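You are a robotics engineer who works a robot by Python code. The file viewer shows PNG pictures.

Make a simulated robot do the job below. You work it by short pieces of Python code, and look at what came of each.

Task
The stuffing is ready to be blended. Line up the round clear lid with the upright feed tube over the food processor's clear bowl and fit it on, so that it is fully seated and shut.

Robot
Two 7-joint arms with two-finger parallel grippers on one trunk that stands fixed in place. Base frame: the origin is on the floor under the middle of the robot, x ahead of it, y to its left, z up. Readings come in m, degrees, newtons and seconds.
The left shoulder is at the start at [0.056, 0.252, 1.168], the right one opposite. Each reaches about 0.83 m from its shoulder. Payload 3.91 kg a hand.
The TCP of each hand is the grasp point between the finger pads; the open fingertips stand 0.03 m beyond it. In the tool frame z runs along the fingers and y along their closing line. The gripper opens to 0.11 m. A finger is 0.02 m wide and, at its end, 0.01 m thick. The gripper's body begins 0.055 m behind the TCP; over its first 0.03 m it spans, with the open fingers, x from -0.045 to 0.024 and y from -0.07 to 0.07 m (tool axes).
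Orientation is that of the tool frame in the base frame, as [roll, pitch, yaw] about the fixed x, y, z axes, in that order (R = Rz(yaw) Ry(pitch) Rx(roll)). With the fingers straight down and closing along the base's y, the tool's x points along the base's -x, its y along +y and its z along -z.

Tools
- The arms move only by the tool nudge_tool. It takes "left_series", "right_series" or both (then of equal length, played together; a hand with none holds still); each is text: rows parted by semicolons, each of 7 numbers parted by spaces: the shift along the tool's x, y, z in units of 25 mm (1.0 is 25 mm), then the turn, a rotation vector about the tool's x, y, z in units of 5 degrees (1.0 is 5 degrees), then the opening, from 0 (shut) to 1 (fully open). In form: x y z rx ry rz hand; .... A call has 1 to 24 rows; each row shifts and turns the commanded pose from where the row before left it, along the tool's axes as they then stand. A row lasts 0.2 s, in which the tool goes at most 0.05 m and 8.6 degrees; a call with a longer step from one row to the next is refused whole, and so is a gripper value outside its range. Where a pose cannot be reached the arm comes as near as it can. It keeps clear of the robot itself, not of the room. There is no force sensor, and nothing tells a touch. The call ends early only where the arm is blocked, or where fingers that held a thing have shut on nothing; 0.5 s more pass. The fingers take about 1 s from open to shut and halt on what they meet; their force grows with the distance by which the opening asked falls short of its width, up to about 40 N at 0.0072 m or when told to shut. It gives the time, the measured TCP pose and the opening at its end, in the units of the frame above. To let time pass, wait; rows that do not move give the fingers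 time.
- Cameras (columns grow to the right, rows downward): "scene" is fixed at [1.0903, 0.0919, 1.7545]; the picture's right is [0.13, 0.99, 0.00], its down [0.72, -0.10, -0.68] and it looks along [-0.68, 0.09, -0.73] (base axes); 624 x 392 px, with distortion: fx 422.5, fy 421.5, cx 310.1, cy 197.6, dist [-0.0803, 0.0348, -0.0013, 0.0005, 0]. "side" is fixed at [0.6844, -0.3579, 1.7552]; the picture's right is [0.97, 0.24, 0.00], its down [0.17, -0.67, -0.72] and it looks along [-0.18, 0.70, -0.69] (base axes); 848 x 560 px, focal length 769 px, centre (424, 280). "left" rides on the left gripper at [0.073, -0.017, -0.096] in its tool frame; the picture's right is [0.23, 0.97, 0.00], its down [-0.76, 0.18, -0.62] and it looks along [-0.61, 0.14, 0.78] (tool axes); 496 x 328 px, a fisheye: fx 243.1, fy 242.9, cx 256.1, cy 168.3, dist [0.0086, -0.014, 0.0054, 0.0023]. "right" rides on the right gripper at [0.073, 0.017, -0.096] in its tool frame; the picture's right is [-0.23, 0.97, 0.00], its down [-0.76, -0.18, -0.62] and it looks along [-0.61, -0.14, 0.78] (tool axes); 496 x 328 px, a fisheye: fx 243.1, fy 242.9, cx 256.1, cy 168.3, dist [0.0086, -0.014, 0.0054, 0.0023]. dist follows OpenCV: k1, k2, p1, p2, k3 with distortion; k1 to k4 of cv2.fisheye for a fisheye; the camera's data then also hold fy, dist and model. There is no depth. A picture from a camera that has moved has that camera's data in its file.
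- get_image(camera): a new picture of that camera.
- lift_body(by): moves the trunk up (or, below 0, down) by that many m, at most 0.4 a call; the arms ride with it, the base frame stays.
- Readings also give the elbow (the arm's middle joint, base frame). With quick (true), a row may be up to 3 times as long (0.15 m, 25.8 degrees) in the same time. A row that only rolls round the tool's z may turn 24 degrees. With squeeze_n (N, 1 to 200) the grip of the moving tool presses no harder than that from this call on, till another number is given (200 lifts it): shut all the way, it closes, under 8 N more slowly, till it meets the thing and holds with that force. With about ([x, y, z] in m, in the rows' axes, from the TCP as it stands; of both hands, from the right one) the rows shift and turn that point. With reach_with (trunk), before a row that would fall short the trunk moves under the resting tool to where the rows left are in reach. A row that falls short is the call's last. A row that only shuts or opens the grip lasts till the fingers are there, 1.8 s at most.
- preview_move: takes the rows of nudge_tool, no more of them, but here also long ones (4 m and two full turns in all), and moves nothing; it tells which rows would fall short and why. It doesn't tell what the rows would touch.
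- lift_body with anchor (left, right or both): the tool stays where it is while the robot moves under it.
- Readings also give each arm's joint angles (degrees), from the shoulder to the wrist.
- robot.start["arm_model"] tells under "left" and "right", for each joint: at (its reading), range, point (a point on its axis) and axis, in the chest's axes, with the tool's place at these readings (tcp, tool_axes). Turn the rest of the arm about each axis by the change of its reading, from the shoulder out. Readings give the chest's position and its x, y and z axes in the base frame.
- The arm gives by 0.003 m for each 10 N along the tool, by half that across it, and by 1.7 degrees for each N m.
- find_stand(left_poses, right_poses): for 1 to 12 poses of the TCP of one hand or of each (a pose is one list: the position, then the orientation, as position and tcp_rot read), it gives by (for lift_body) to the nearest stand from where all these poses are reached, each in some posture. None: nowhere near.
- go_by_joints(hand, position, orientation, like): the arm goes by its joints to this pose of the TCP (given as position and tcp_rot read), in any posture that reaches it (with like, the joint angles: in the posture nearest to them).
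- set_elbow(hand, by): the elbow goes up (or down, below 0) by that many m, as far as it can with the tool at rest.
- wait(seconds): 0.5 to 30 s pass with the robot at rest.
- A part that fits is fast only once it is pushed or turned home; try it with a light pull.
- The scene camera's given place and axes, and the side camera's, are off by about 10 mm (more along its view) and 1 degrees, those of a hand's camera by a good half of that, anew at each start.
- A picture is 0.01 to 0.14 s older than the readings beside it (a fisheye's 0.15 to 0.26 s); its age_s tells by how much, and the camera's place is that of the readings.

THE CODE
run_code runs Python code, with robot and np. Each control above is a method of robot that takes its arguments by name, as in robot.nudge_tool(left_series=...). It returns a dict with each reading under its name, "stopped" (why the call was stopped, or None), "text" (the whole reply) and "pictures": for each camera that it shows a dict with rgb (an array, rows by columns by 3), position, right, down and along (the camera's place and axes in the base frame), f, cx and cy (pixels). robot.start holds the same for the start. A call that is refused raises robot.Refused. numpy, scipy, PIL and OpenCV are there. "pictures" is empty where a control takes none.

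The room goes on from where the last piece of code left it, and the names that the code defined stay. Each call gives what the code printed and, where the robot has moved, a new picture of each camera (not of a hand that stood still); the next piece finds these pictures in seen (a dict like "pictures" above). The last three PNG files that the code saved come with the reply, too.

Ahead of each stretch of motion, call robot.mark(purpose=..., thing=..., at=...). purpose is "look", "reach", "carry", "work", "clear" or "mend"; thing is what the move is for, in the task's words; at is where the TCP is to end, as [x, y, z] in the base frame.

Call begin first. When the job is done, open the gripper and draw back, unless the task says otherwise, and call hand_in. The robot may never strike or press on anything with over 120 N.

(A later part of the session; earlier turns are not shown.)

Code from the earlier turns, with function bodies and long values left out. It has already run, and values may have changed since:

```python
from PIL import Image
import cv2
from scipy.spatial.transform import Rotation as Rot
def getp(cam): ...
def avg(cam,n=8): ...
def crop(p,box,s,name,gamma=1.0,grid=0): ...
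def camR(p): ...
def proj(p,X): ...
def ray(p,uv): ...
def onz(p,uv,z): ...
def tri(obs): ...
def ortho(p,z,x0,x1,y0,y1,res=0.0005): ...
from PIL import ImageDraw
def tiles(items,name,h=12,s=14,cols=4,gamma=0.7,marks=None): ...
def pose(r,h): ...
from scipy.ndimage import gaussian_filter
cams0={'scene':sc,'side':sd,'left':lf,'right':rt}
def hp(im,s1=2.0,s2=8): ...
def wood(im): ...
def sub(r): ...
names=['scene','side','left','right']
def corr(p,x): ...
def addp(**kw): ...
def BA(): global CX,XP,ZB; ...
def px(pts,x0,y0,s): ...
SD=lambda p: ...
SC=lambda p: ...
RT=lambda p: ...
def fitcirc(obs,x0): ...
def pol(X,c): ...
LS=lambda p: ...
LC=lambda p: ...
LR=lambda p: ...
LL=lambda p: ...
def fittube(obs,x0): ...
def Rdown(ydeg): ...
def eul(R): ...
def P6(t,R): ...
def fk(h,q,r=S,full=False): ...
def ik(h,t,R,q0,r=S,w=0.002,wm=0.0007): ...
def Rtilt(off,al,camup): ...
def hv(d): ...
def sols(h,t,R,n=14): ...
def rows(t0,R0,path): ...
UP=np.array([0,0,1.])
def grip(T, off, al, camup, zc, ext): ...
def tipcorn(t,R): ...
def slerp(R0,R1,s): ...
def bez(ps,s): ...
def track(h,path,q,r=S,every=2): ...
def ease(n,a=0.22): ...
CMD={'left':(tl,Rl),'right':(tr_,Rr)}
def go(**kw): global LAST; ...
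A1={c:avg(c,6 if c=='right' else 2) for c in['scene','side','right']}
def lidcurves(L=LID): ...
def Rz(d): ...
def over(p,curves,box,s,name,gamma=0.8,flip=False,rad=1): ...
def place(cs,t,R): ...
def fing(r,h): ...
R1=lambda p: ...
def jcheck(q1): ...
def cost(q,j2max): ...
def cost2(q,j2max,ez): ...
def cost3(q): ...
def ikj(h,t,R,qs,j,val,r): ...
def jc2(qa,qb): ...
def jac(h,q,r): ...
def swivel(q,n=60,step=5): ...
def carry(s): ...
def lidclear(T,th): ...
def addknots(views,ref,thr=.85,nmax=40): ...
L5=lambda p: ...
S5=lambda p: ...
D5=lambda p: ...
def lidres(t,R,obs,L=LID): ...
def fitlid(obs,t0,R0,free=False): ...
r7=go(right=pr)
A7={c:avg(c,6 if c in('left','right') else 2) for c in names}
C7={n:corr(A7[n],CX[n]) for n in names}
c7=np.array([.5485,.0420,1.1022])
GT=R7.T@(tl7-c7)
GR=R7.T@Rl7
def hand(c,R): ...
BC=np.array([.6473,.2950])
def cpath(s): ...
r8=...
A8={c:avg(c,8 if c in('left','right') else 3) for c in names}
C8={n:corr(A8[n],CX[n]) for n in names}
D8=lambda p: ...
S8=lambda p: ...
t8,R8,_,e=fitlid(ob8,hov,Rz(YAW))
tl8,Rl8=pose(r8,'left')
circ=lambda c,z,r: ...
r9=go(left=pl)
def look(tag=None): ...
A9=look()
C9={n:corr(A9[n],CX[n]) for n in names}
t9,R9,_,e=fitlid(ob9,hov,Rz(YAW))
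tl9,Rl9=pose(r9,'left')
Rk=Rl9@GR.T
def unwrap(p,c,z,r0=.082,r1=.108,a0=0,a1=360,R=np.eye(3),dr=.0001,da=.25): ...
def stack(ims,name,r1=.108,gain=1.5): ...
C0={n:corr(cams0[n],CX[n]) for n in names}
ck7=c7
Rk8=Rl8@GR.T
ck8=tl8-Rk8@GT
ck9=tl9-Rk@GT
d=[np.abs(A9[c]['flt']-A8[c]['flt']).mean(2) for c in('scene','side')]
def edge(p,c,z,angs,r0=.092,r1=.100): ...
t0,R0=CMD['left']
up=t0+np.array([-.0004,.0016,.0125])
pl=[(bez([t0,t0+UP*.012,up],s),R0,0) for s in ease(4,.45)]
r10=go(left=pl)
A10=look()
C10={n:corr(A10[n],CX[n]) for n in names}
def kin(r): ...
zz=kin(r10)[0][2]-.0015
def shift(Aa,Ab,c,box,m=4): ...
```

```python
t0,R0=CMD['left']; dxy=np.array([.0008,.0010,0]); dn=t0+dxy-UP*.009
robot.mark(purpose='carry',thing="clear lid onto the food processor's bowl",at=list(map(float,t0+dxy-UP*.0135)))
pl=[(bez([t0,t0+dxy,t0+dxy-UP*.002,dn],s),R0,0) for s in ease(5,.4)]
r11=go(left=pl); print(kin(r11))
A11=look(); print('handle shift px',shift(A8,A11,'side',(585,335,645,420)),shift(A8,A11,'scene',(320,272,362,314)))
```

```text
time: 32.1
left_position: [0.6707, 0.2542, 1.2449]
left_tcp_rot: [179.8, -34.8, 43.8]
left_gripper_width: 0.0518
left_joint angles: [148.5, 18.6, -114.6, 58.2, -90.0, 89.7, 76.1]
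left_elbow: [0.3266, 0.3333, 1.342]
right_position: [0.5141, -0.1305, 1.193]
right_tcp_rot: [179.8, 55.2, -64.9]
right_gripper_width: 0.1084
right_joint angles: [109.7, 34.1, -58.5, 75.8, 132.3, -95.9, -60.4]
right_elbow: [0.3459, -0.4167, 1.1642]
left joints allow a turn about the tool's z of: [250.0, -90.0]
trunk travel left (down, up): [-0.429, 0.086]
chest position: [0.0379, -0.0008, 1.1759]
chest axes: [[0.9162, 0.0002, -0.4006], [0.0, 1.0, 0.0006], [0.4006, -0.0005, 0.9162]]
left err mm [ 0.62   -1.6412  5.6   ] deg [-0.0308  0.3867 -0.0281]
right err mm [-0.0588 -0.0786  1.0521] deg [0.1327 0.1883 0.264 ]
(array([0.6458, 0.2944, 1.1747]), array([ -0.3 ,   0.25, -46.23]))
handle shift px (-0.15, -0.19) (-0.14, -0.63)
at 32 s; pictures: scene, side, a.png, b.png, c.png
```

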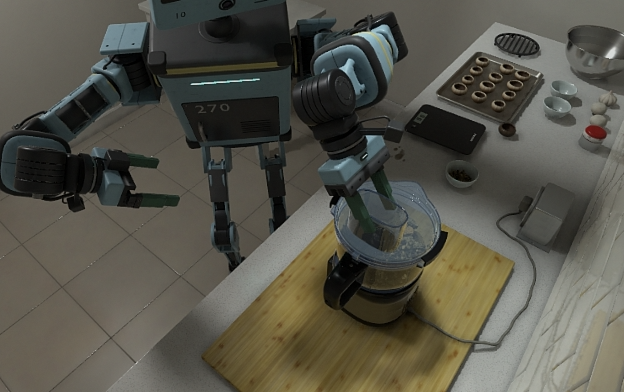

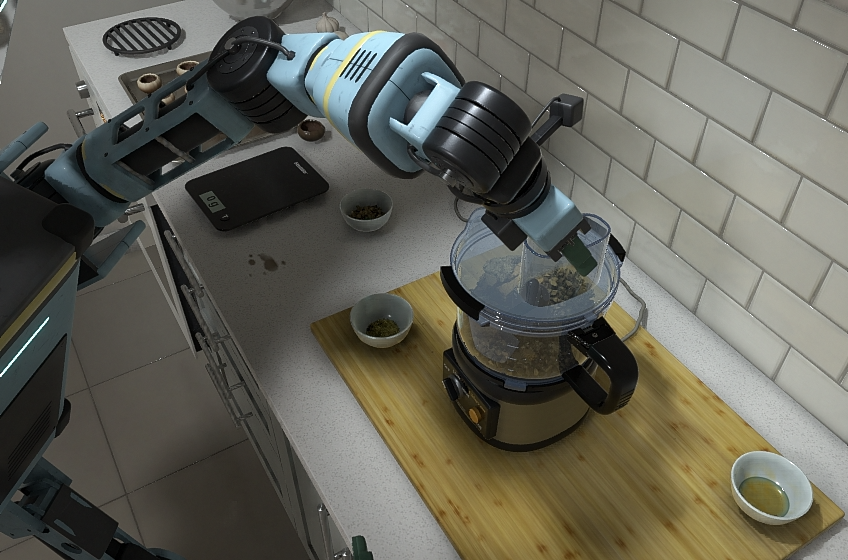

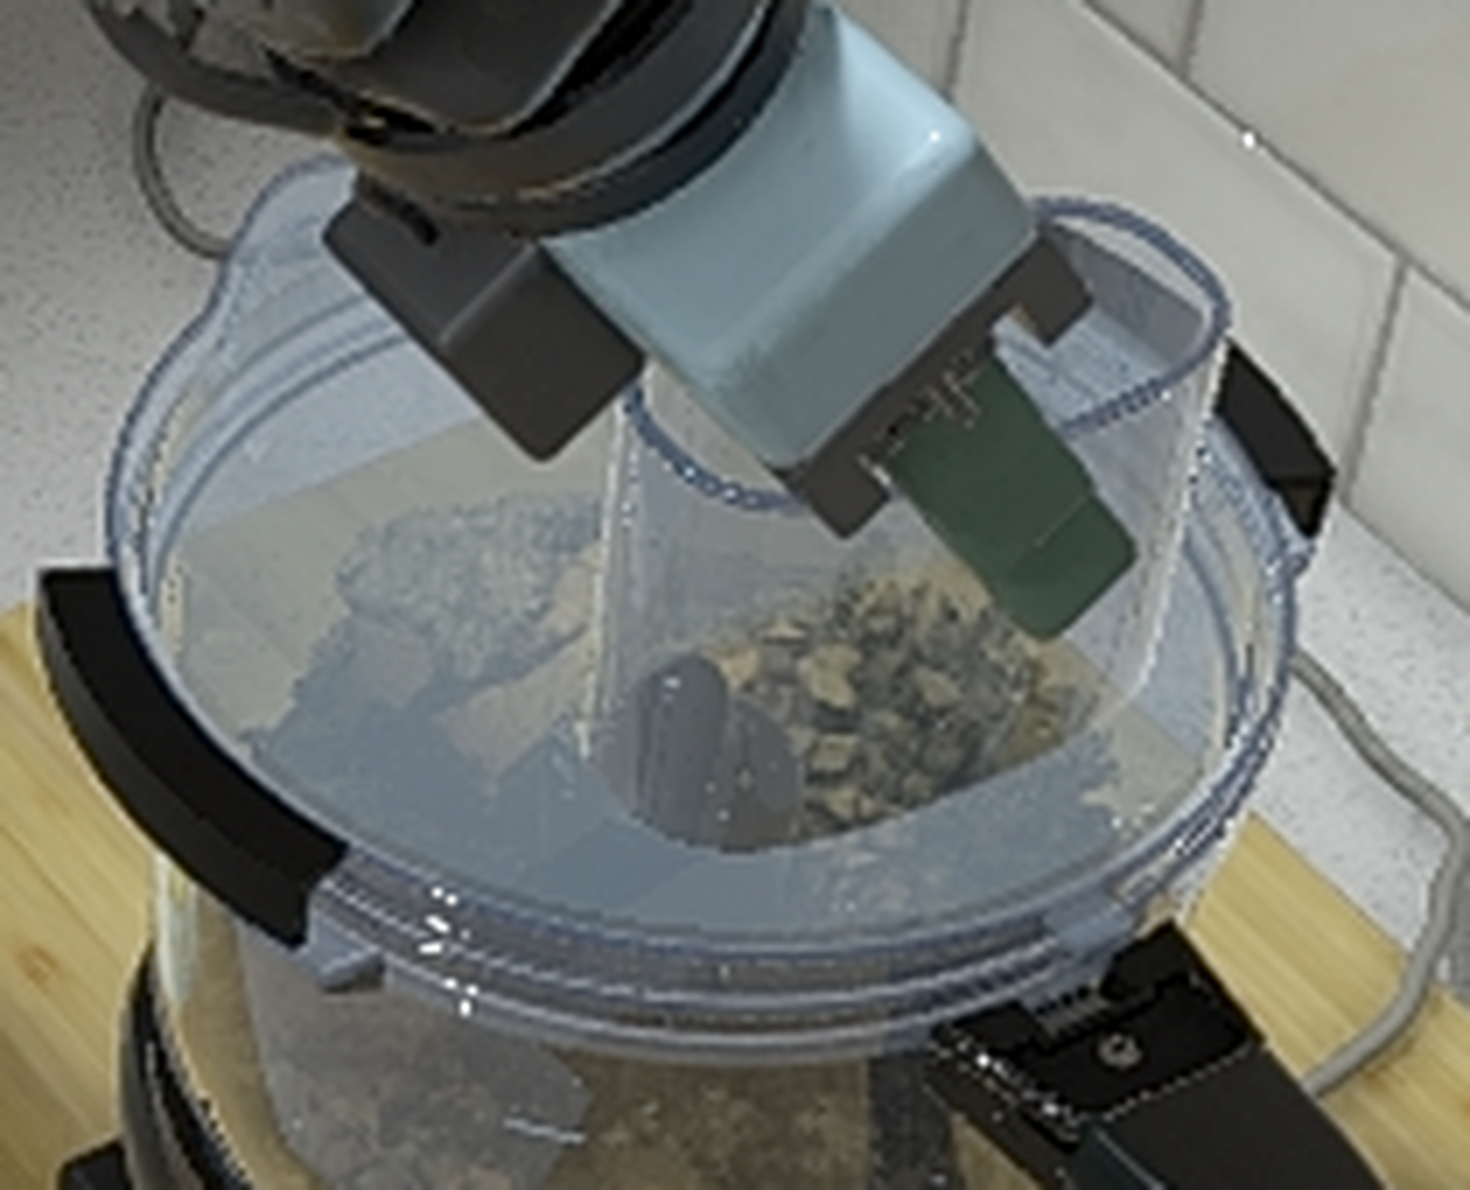

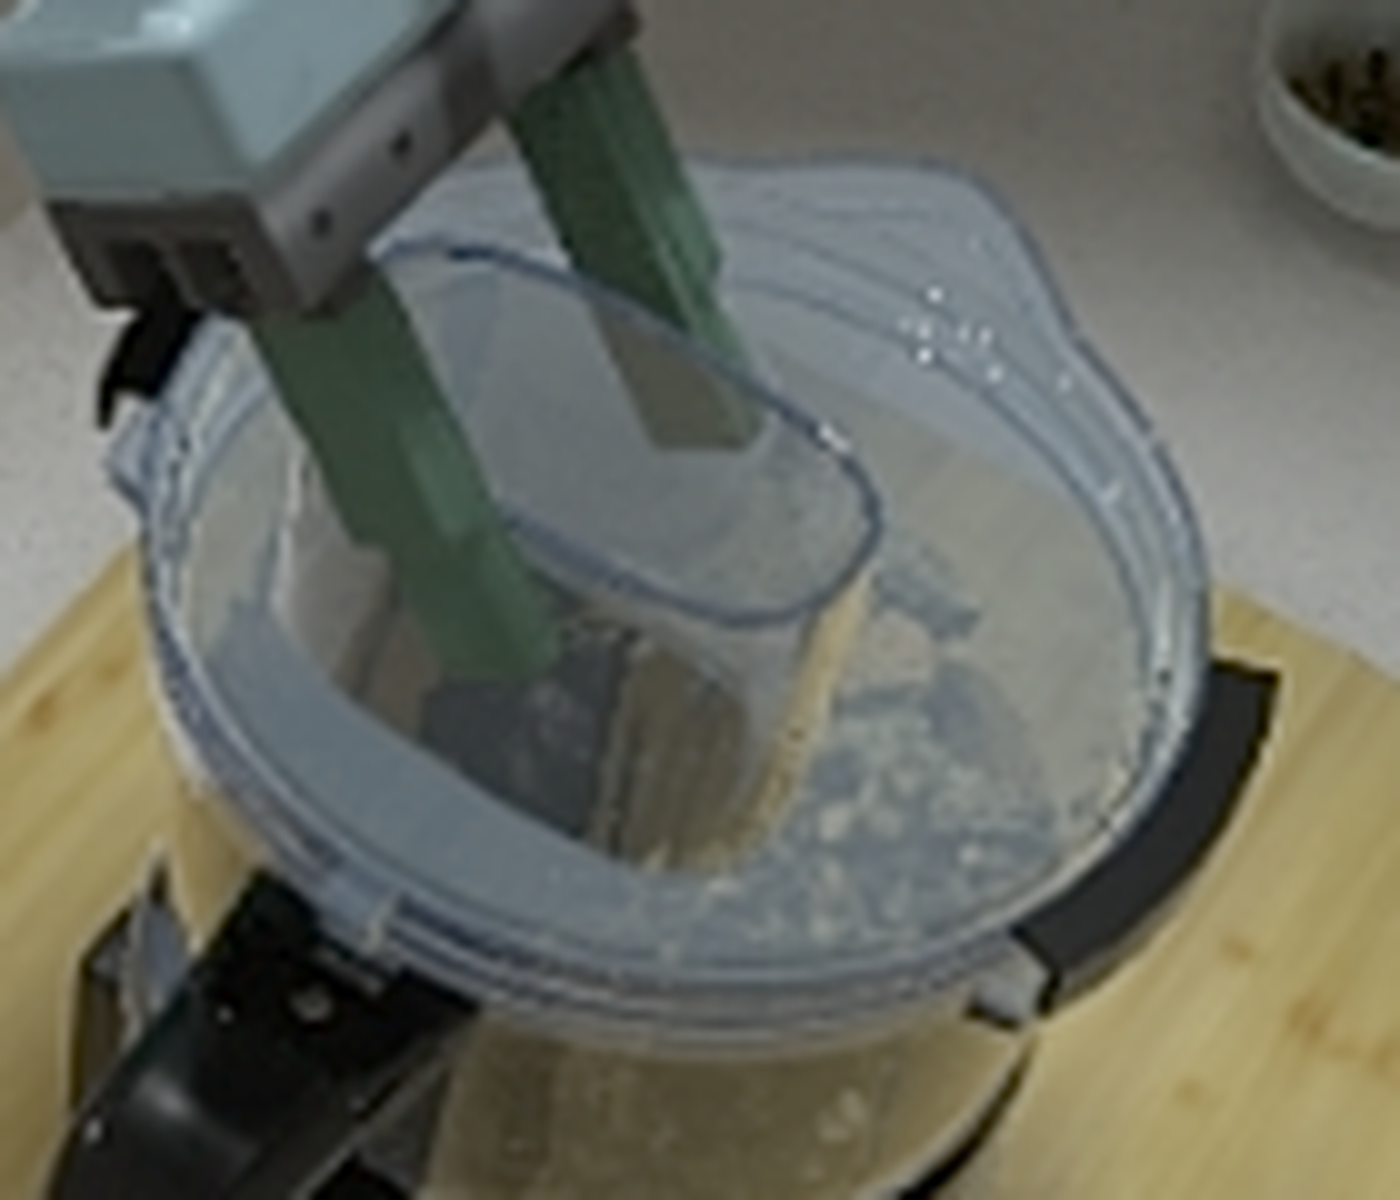

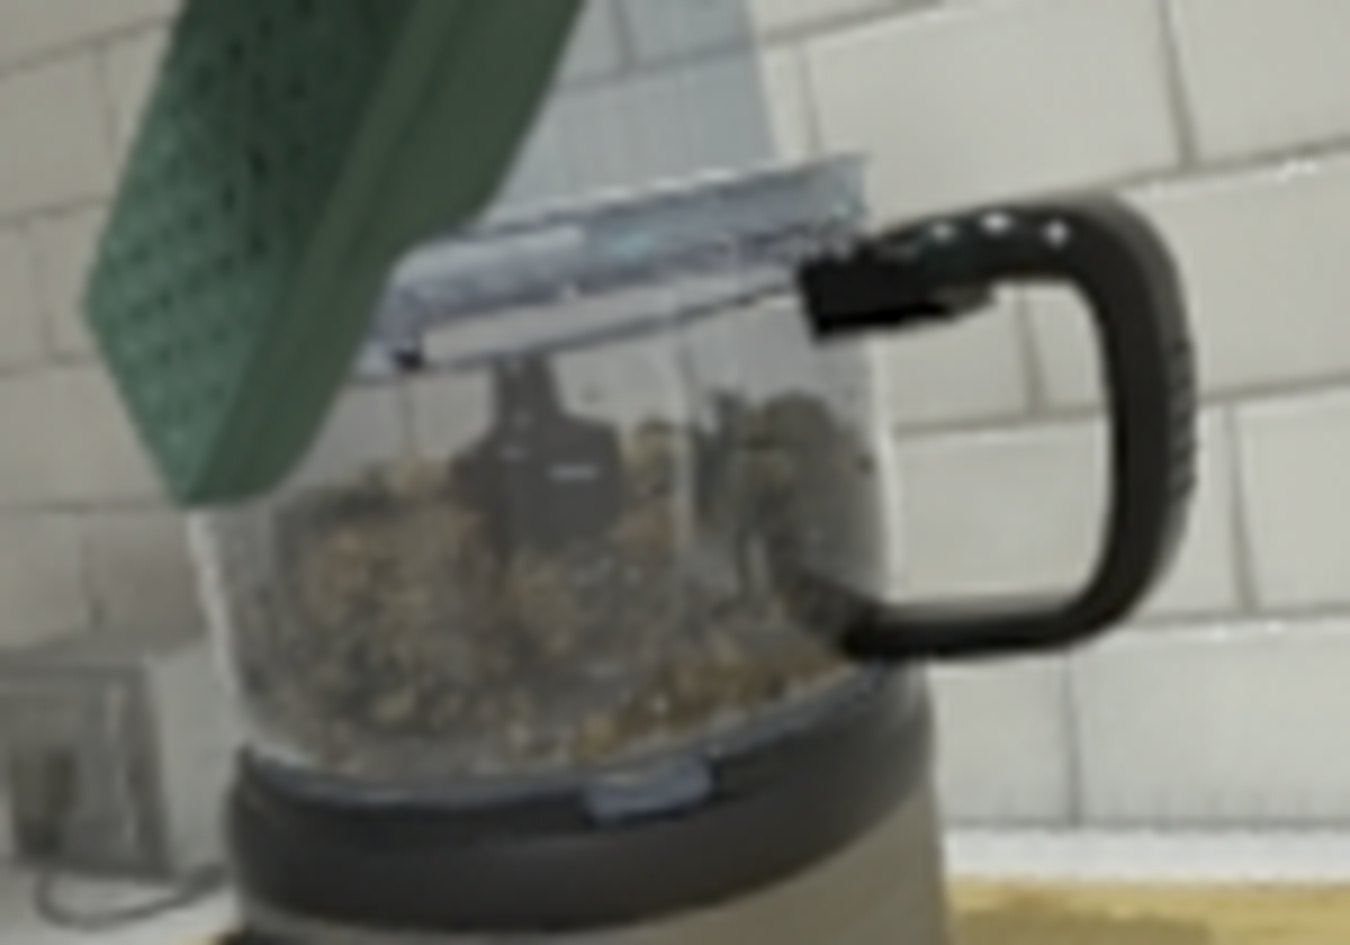

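```python
C11={n:corr(A11[n],CX[n]) for n in names}
def corner_track(Aa,Ab,c,uv,h=5,m=5):
    u,v=int(round(uv[0])),int(round(uv[1])); s=shift(Aa,Ab,c,(u-h,v-h,u+h+1,v+h+1),m); return None if s is None else np.array(uv)+s
for nm,A,C,zz in(('9',A9,C9,1.1742),('10',A10,C10,1.1768),('11',A11,C11,1.174)):
    print(nm,'side lid ',edge(C['side'],BC,zz,[165,175,185,192,348,355,4]))
    print(nm,'scene lid',edge(C['scene'],BC,zz,[75,82,92,105,250,258,266]))
    print('spindle',shift(A10,A,'side',(524,276,541,286)),'bowl foot',shift(A10,A,'side',(470,360,560,395)),shift(A10,A,'scene',(364,283,415,305)),'dot',shift(A10,A,'side',(585,332,615,350)),shift(A10,A,'scene',(338,263,368,278)))
    t,R=fk('left',{'9':r9,'10':r10,'11':r11}[nm]['left_joint angles'],r10); Rk=Rot.from_matrix(R).as_matrix()@GR.T; print('joint kin',t-Rk@GT,np.round(eul(Rk),2))
stack([unwrap(C['side'],BC,1.1613,r0=.080,r1=.110) for C in(C0,C9,C10,C11)],'a.png',r1=.110)
stack([unwrap(C['left'],kin(r)[0],kin(r)[0][2]-.0135,r0=.080,r1=.110) for C,r in((C9,r9),(C10,r10),(C11,r11))],'b.png',r1=.110,gain=1.25)
im=np.vstack([np.array(crop(A['side'],(465,305,610,345),11,None,0.7)) for A in(A10,A11)]); Image.fromarray(im).save('c.png')
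```

```text
9 side lid  {165: 96.6, 175: 97.1, 185: 97.8, 192: 98.2, 348: 95.0, 355: 94.4, 4: 94.5}
9 scene lid {75: 92.8, 82: 93.0, 92: 92.8, 105: 92.7, 250: 98.8, 258: 98.3, 266: 97.8}
spindle (-0.82, 0.12) bowl foot (-0.86, 0.11) (-0.78, -0.14) dot (-2.91, -0.96) (-0.88, -0.71)
joint kin [0.6471 0.2927 1.1751] [  0.06  -0.97 -46.07]
10 side lid  {165: 96.7, 175: 96.9, 185: 97.3, 192: 97.2, 348: 95.9, 355: 94.7, 4: 94.7}
10 scene lid {75: 95.0, 82: 94.6, 92: 94.5, 105: 94.4, 250: 96.4, 258: 96.7, 266: 96.5}
spindle (-0.0, -0.0) bowl foot (0.0, 0.0) (-0.02, -0.0) dot (0.0, -0.0) (0.0, 0.02)
joint kin [0.6459 0.2945 1.1778] [  0.19  -0.44 -46.2 ]
11 side lid  {165: 98.6, 175: 98.4, 185: 98.4, 192: 98.2, 348: 93.7, 355: 94.0, 4: 93.6}
11 scene lid {75: 94.5, 82: 94.9, 92: 95.0, 105: 95.3, 250: 97.3, 258: 96.5, 266: 96.5}
spindle (-0.21, 0.05) bowl foot (-0.05, -0.06) (-0.16, -0.12) dot (-0.4, -0.85) (-0.14, -0.72)
joint kin [0.6459 0.2944 1.1753] [ -0.32   0.22 -46.3 ]
at 32 s; pictures: a.png, b.png, c.png
```

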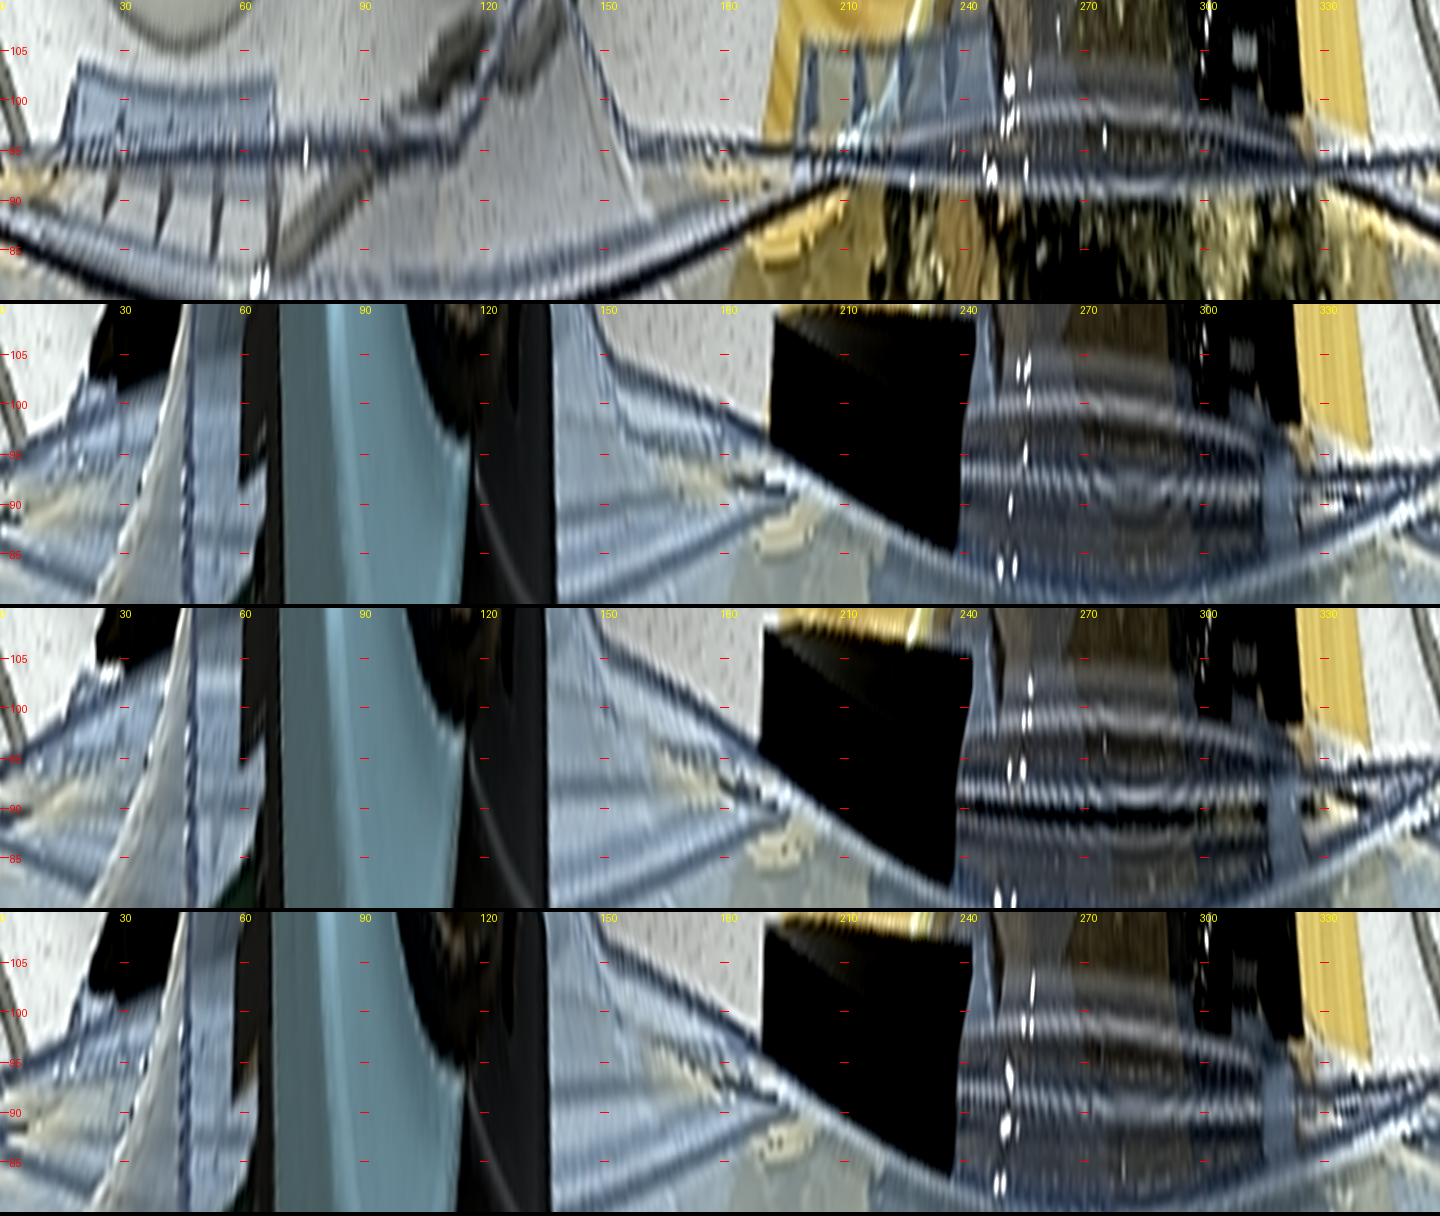

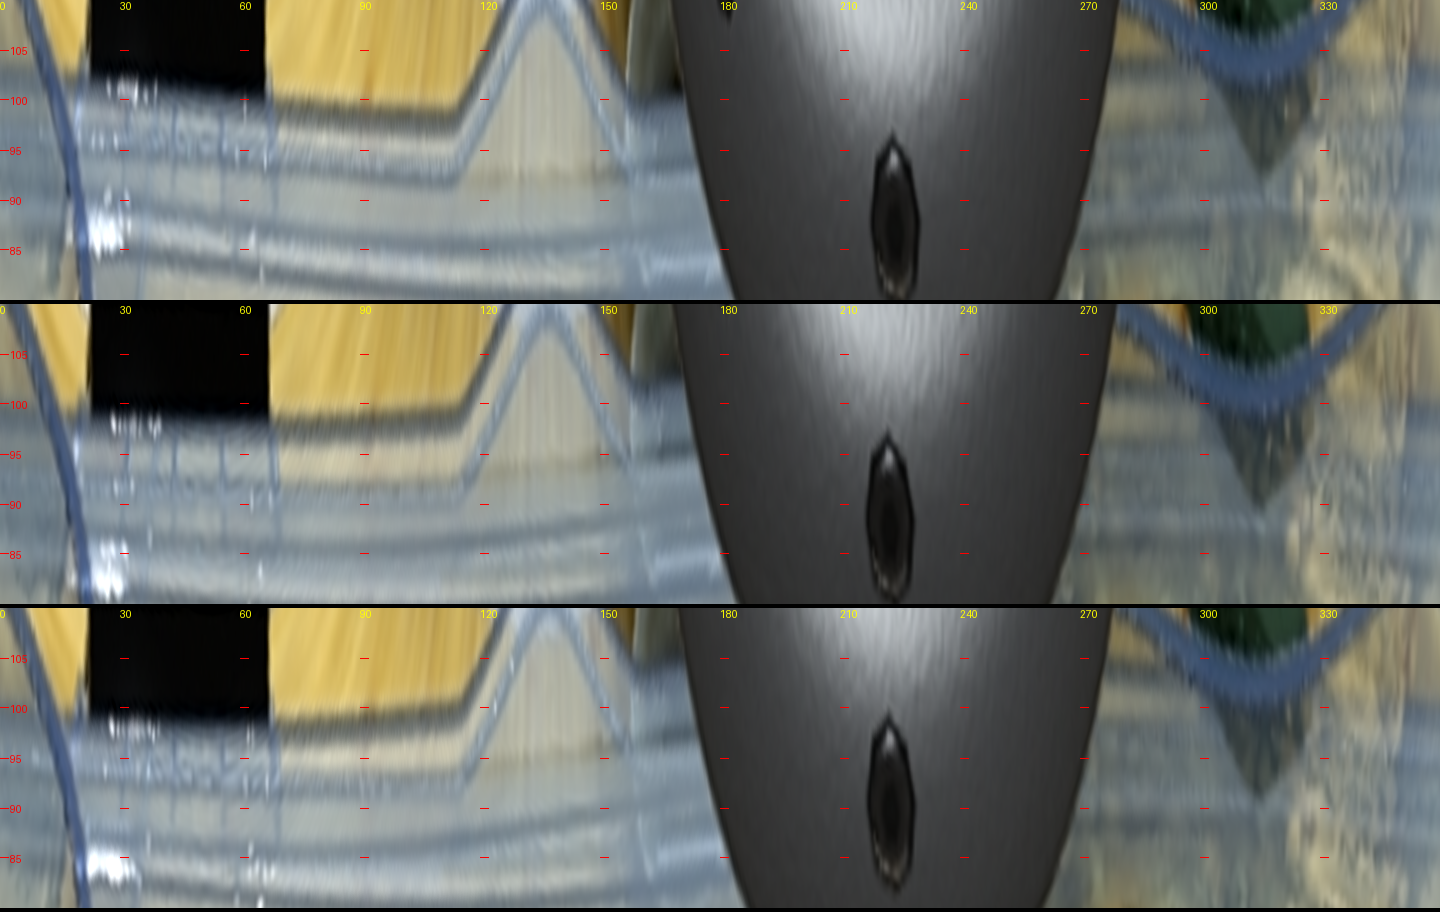

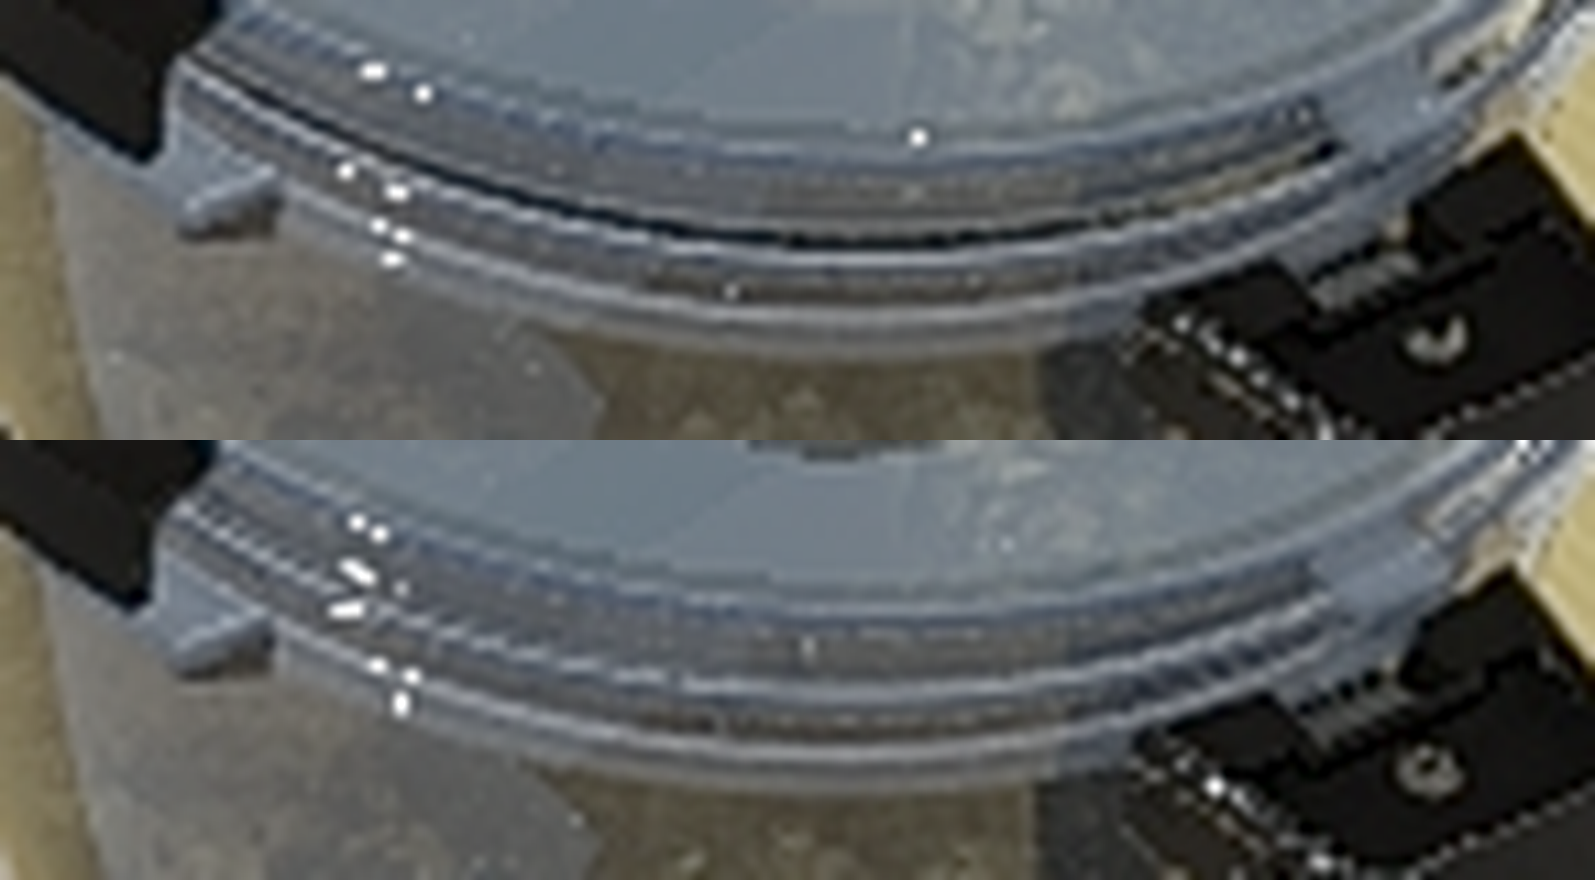

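```python
def jkin(r):
    t,R=fk('left',r['left_joint angles'],r10); Rk=Rot.from_matrix(R).as_matrix()@GR.T; return t-Rk@GT,np.round(eul(Rk),2)
def meas(r,A):
    C={n:corr(A[n],CX[n]) for n in names}; zz=(jkin(r)[0][2]+kin(r)[0][2])/2-.0012
    print('kin',kin(r),'joint kin',jkin(r))
    e1=edge(C['side'],BC,zz,[175,185,355,4]); e2=edge(C['scene'],BC,zz,[75,82,254,262]); print(e1,e2)
    print('offset x',round((e1[355]+e1[4]-e1[175]-e1[185])/4+.45,2),'along 78',round((e2[75]+e2[82]-e2[254]-e2[262])/4,2))
    print('bowl foot',shift(A10,A,'side',(470,360,560,395)),shift(A10,A,'scene',(364,283,415,305)),'handle',shift(A10,A,'side',(585,335,645,420)),shift(A10,A,'scene',(320,272,362,314)))
t0,R0=CMD['left']; e_=t0+hv(20)*.0015+UP*.004
robot.mark(purpose='mend',thing="clear lid, caught on the bowl's rim",at=list(map(float,e_)))
r12=go(left=[(bez([t0,t0+UP*.004,e_],s),R0,0) for s in ease(4,.45)])
A12=look(); meas(r12,A12)
```

```text
time: 33.1
left_position: [0.671, 0.254, 1.2466]
left_tcp_rot: [179.6, -34.9, 43.8]
left_gripper_width: 0.0518
left_joint angles: [148.6, 18.6, -114.6, 58.0, -90.0, 89.7, 76.0]
left_elbow: [0.3293, 0.3331, 1.343]
right_position: [0.5143, -0.1303, 1.1931]
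right_tcp_rot: [179.7, 55.2, -64.9]
right_gripper_width: 0.1084
right_joint angles: [109.8, 34.1, -58.5, 75.8, 132.3, -95.9, -60.3]
right_elbow: [0.3459, -0.4167, 1.1642]
left joints allow a turn about the tool's z of: [240.0, -90.0]
trunk travel left (down, up): [-0.429, 0.086]
chest position: [0.0382, -0.0006, 1.1756]
chest axes: [[0.916, 0.0001, -0.4013], [0.0, 1.0, 0.0003], [0.4013, -0.0003, 0.916]]
left err mm [-0.4896 -2.3543  3.3   ] deg [-0.0797  0.2009 -0.1426]
right err mm [0.1412 0.1214 1.1521] deg [0.1085 0.2402 0.346 ]
kin (array([0.6464, 0.2942, 1.1763]), array([ -0.2 ,   0.08, -46.34])) joint kin (array([0.6462, 0.2952, 1.1768]), array([ -0.25,   0.1 , -46.22]))
{175: 97.3, 185: 97.5, 355: 94.6, 4: 94.3} {75: 94.2, 82: 94.5, 254: 96.7, 262: 96.5}
offset x -1.03 along 78 -1.13
bowl foot (-0.04, -0.01) (-0.04, -0.01) handle (-0.06, 0.02) (-0.06, -0.09)
at 33 s; pictures: scene, side, a.png, b.png, c.png
```

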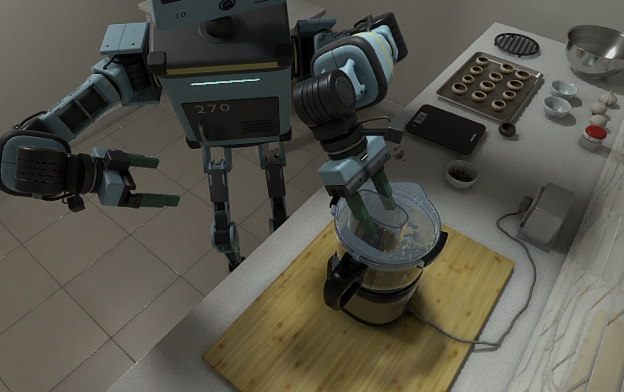

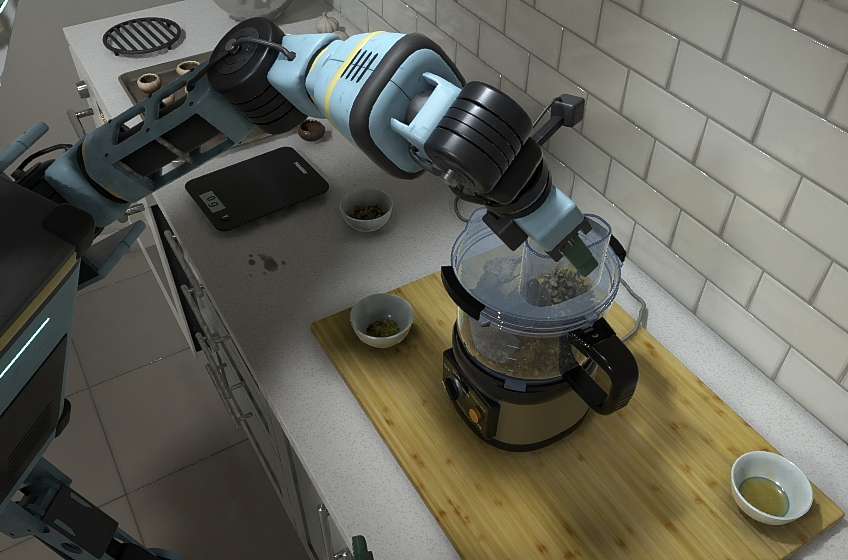

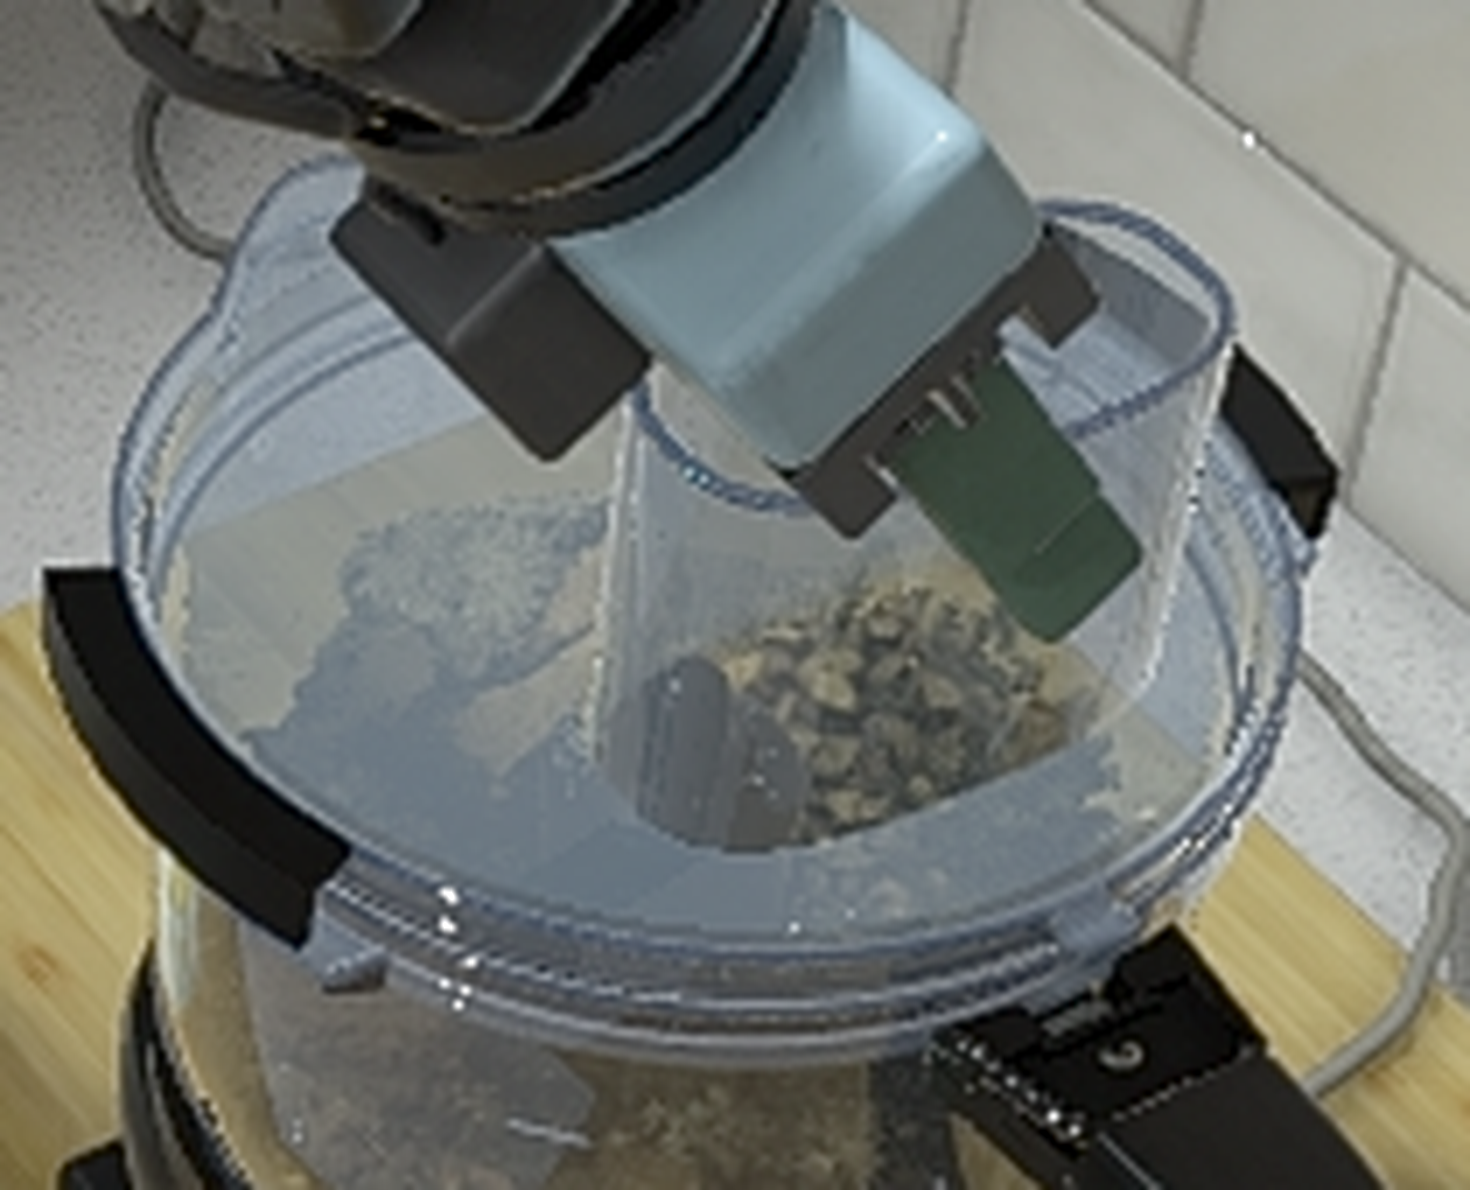

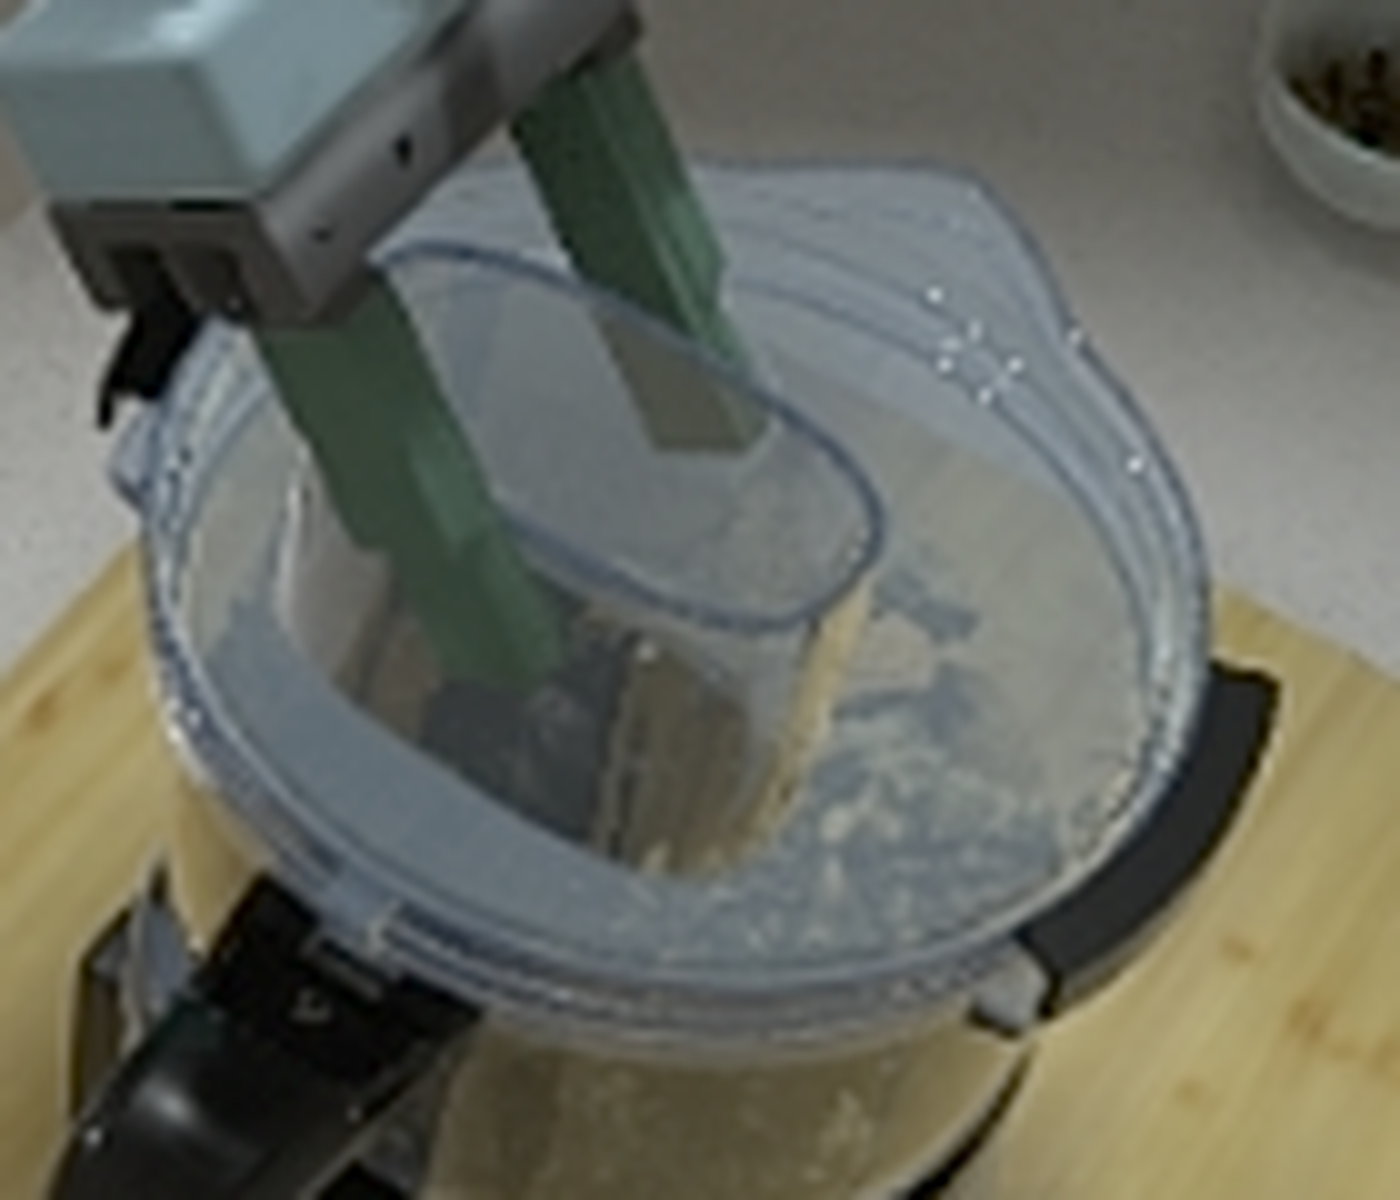

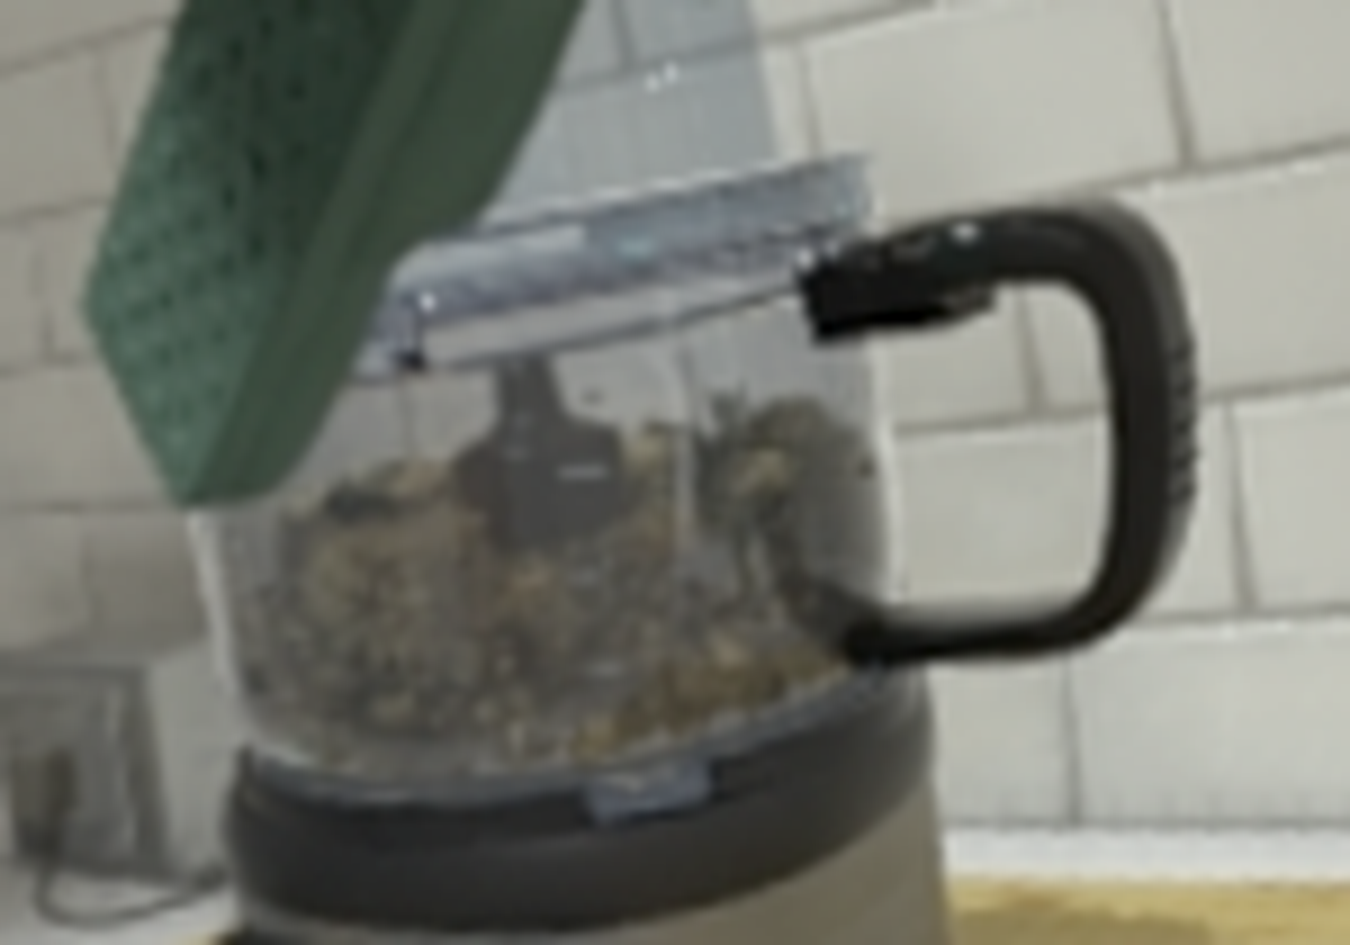

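```python
t0,R0=CMD['left']; e_=t0+hv(58)*.002+UP*.0006
r13=go(left=[(t0+(e_-t0)*s,R0,0) for s in ease(3,.45)])
A13={c:avg(c,6 if c in('left','right') else 3) for c in names}; meas(r13,A13)
crop(A13['side'],(435,185,645,355),7,'a.png',0.75)
```

```text
time: 33.7
left_position: [0.6706, 0.2572, 1.2466]
left_tcp_rot: [179.4, -34.6, 44.4]
left_gripper_width: 0.0518
left_joint angles: [148.4, 18.5, -114.5, 57.6, -89.9, 89.7, 76.0]
left_elbow: [0.3293, 0.3331, 1.343]
right_position: [0.514, -0.1303, 1.1934]
right_tcp_rot: [179.8, 55.2, -64.9]
right_gripper_width: 0.1084
right_joint angles: [109.8, 34.1, -58.5, 75.8, 132.3, -95.9, -60.3]
right_elbow: [0.3459, -0.4167, 1.1642]
left joints allow a turn about the tool's z of: [240.0, -90.0]
trunk travel left (down, up): [-0.429, 0.086]
chest position: [0.0379, -0.0006, 1.1757]
chest axes: [[0.9161, 0.0002, -0.401], [0.0, 1.0, 0.0004], [0.401, -0.0003, 0.9161]]
left err mm [-1.9494 -0.8504  2.7   ] deg [-0.4074  0.3012  0.3429]
right err mm [-0.1588  0.1214  1.4521] deg [0.1327 0.1883 0.264 ]
kin (array([0.6455, 0.2968, 1.1761]), array([ -0.5 ,  -0.08, -45.86])) joint kin (array([0.6468, 0.2948, 1.1758]), array([ -0.48,  -0.05, -46.04]))
{175: 97.5, 185: 97.5, 355: 94.6, 4: 94.4} {75: 95.2, 82: 95.1, 254: 95.8, 262: 96.4}
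offset x -1.05 along 78 -0.47
bowl foot (-0.05, -0.0) (-0.06, -0.04) handle (-0.08, 0.05) (-0.05, -0.06)
at 34 s; pictures: scene, side, a.png
```

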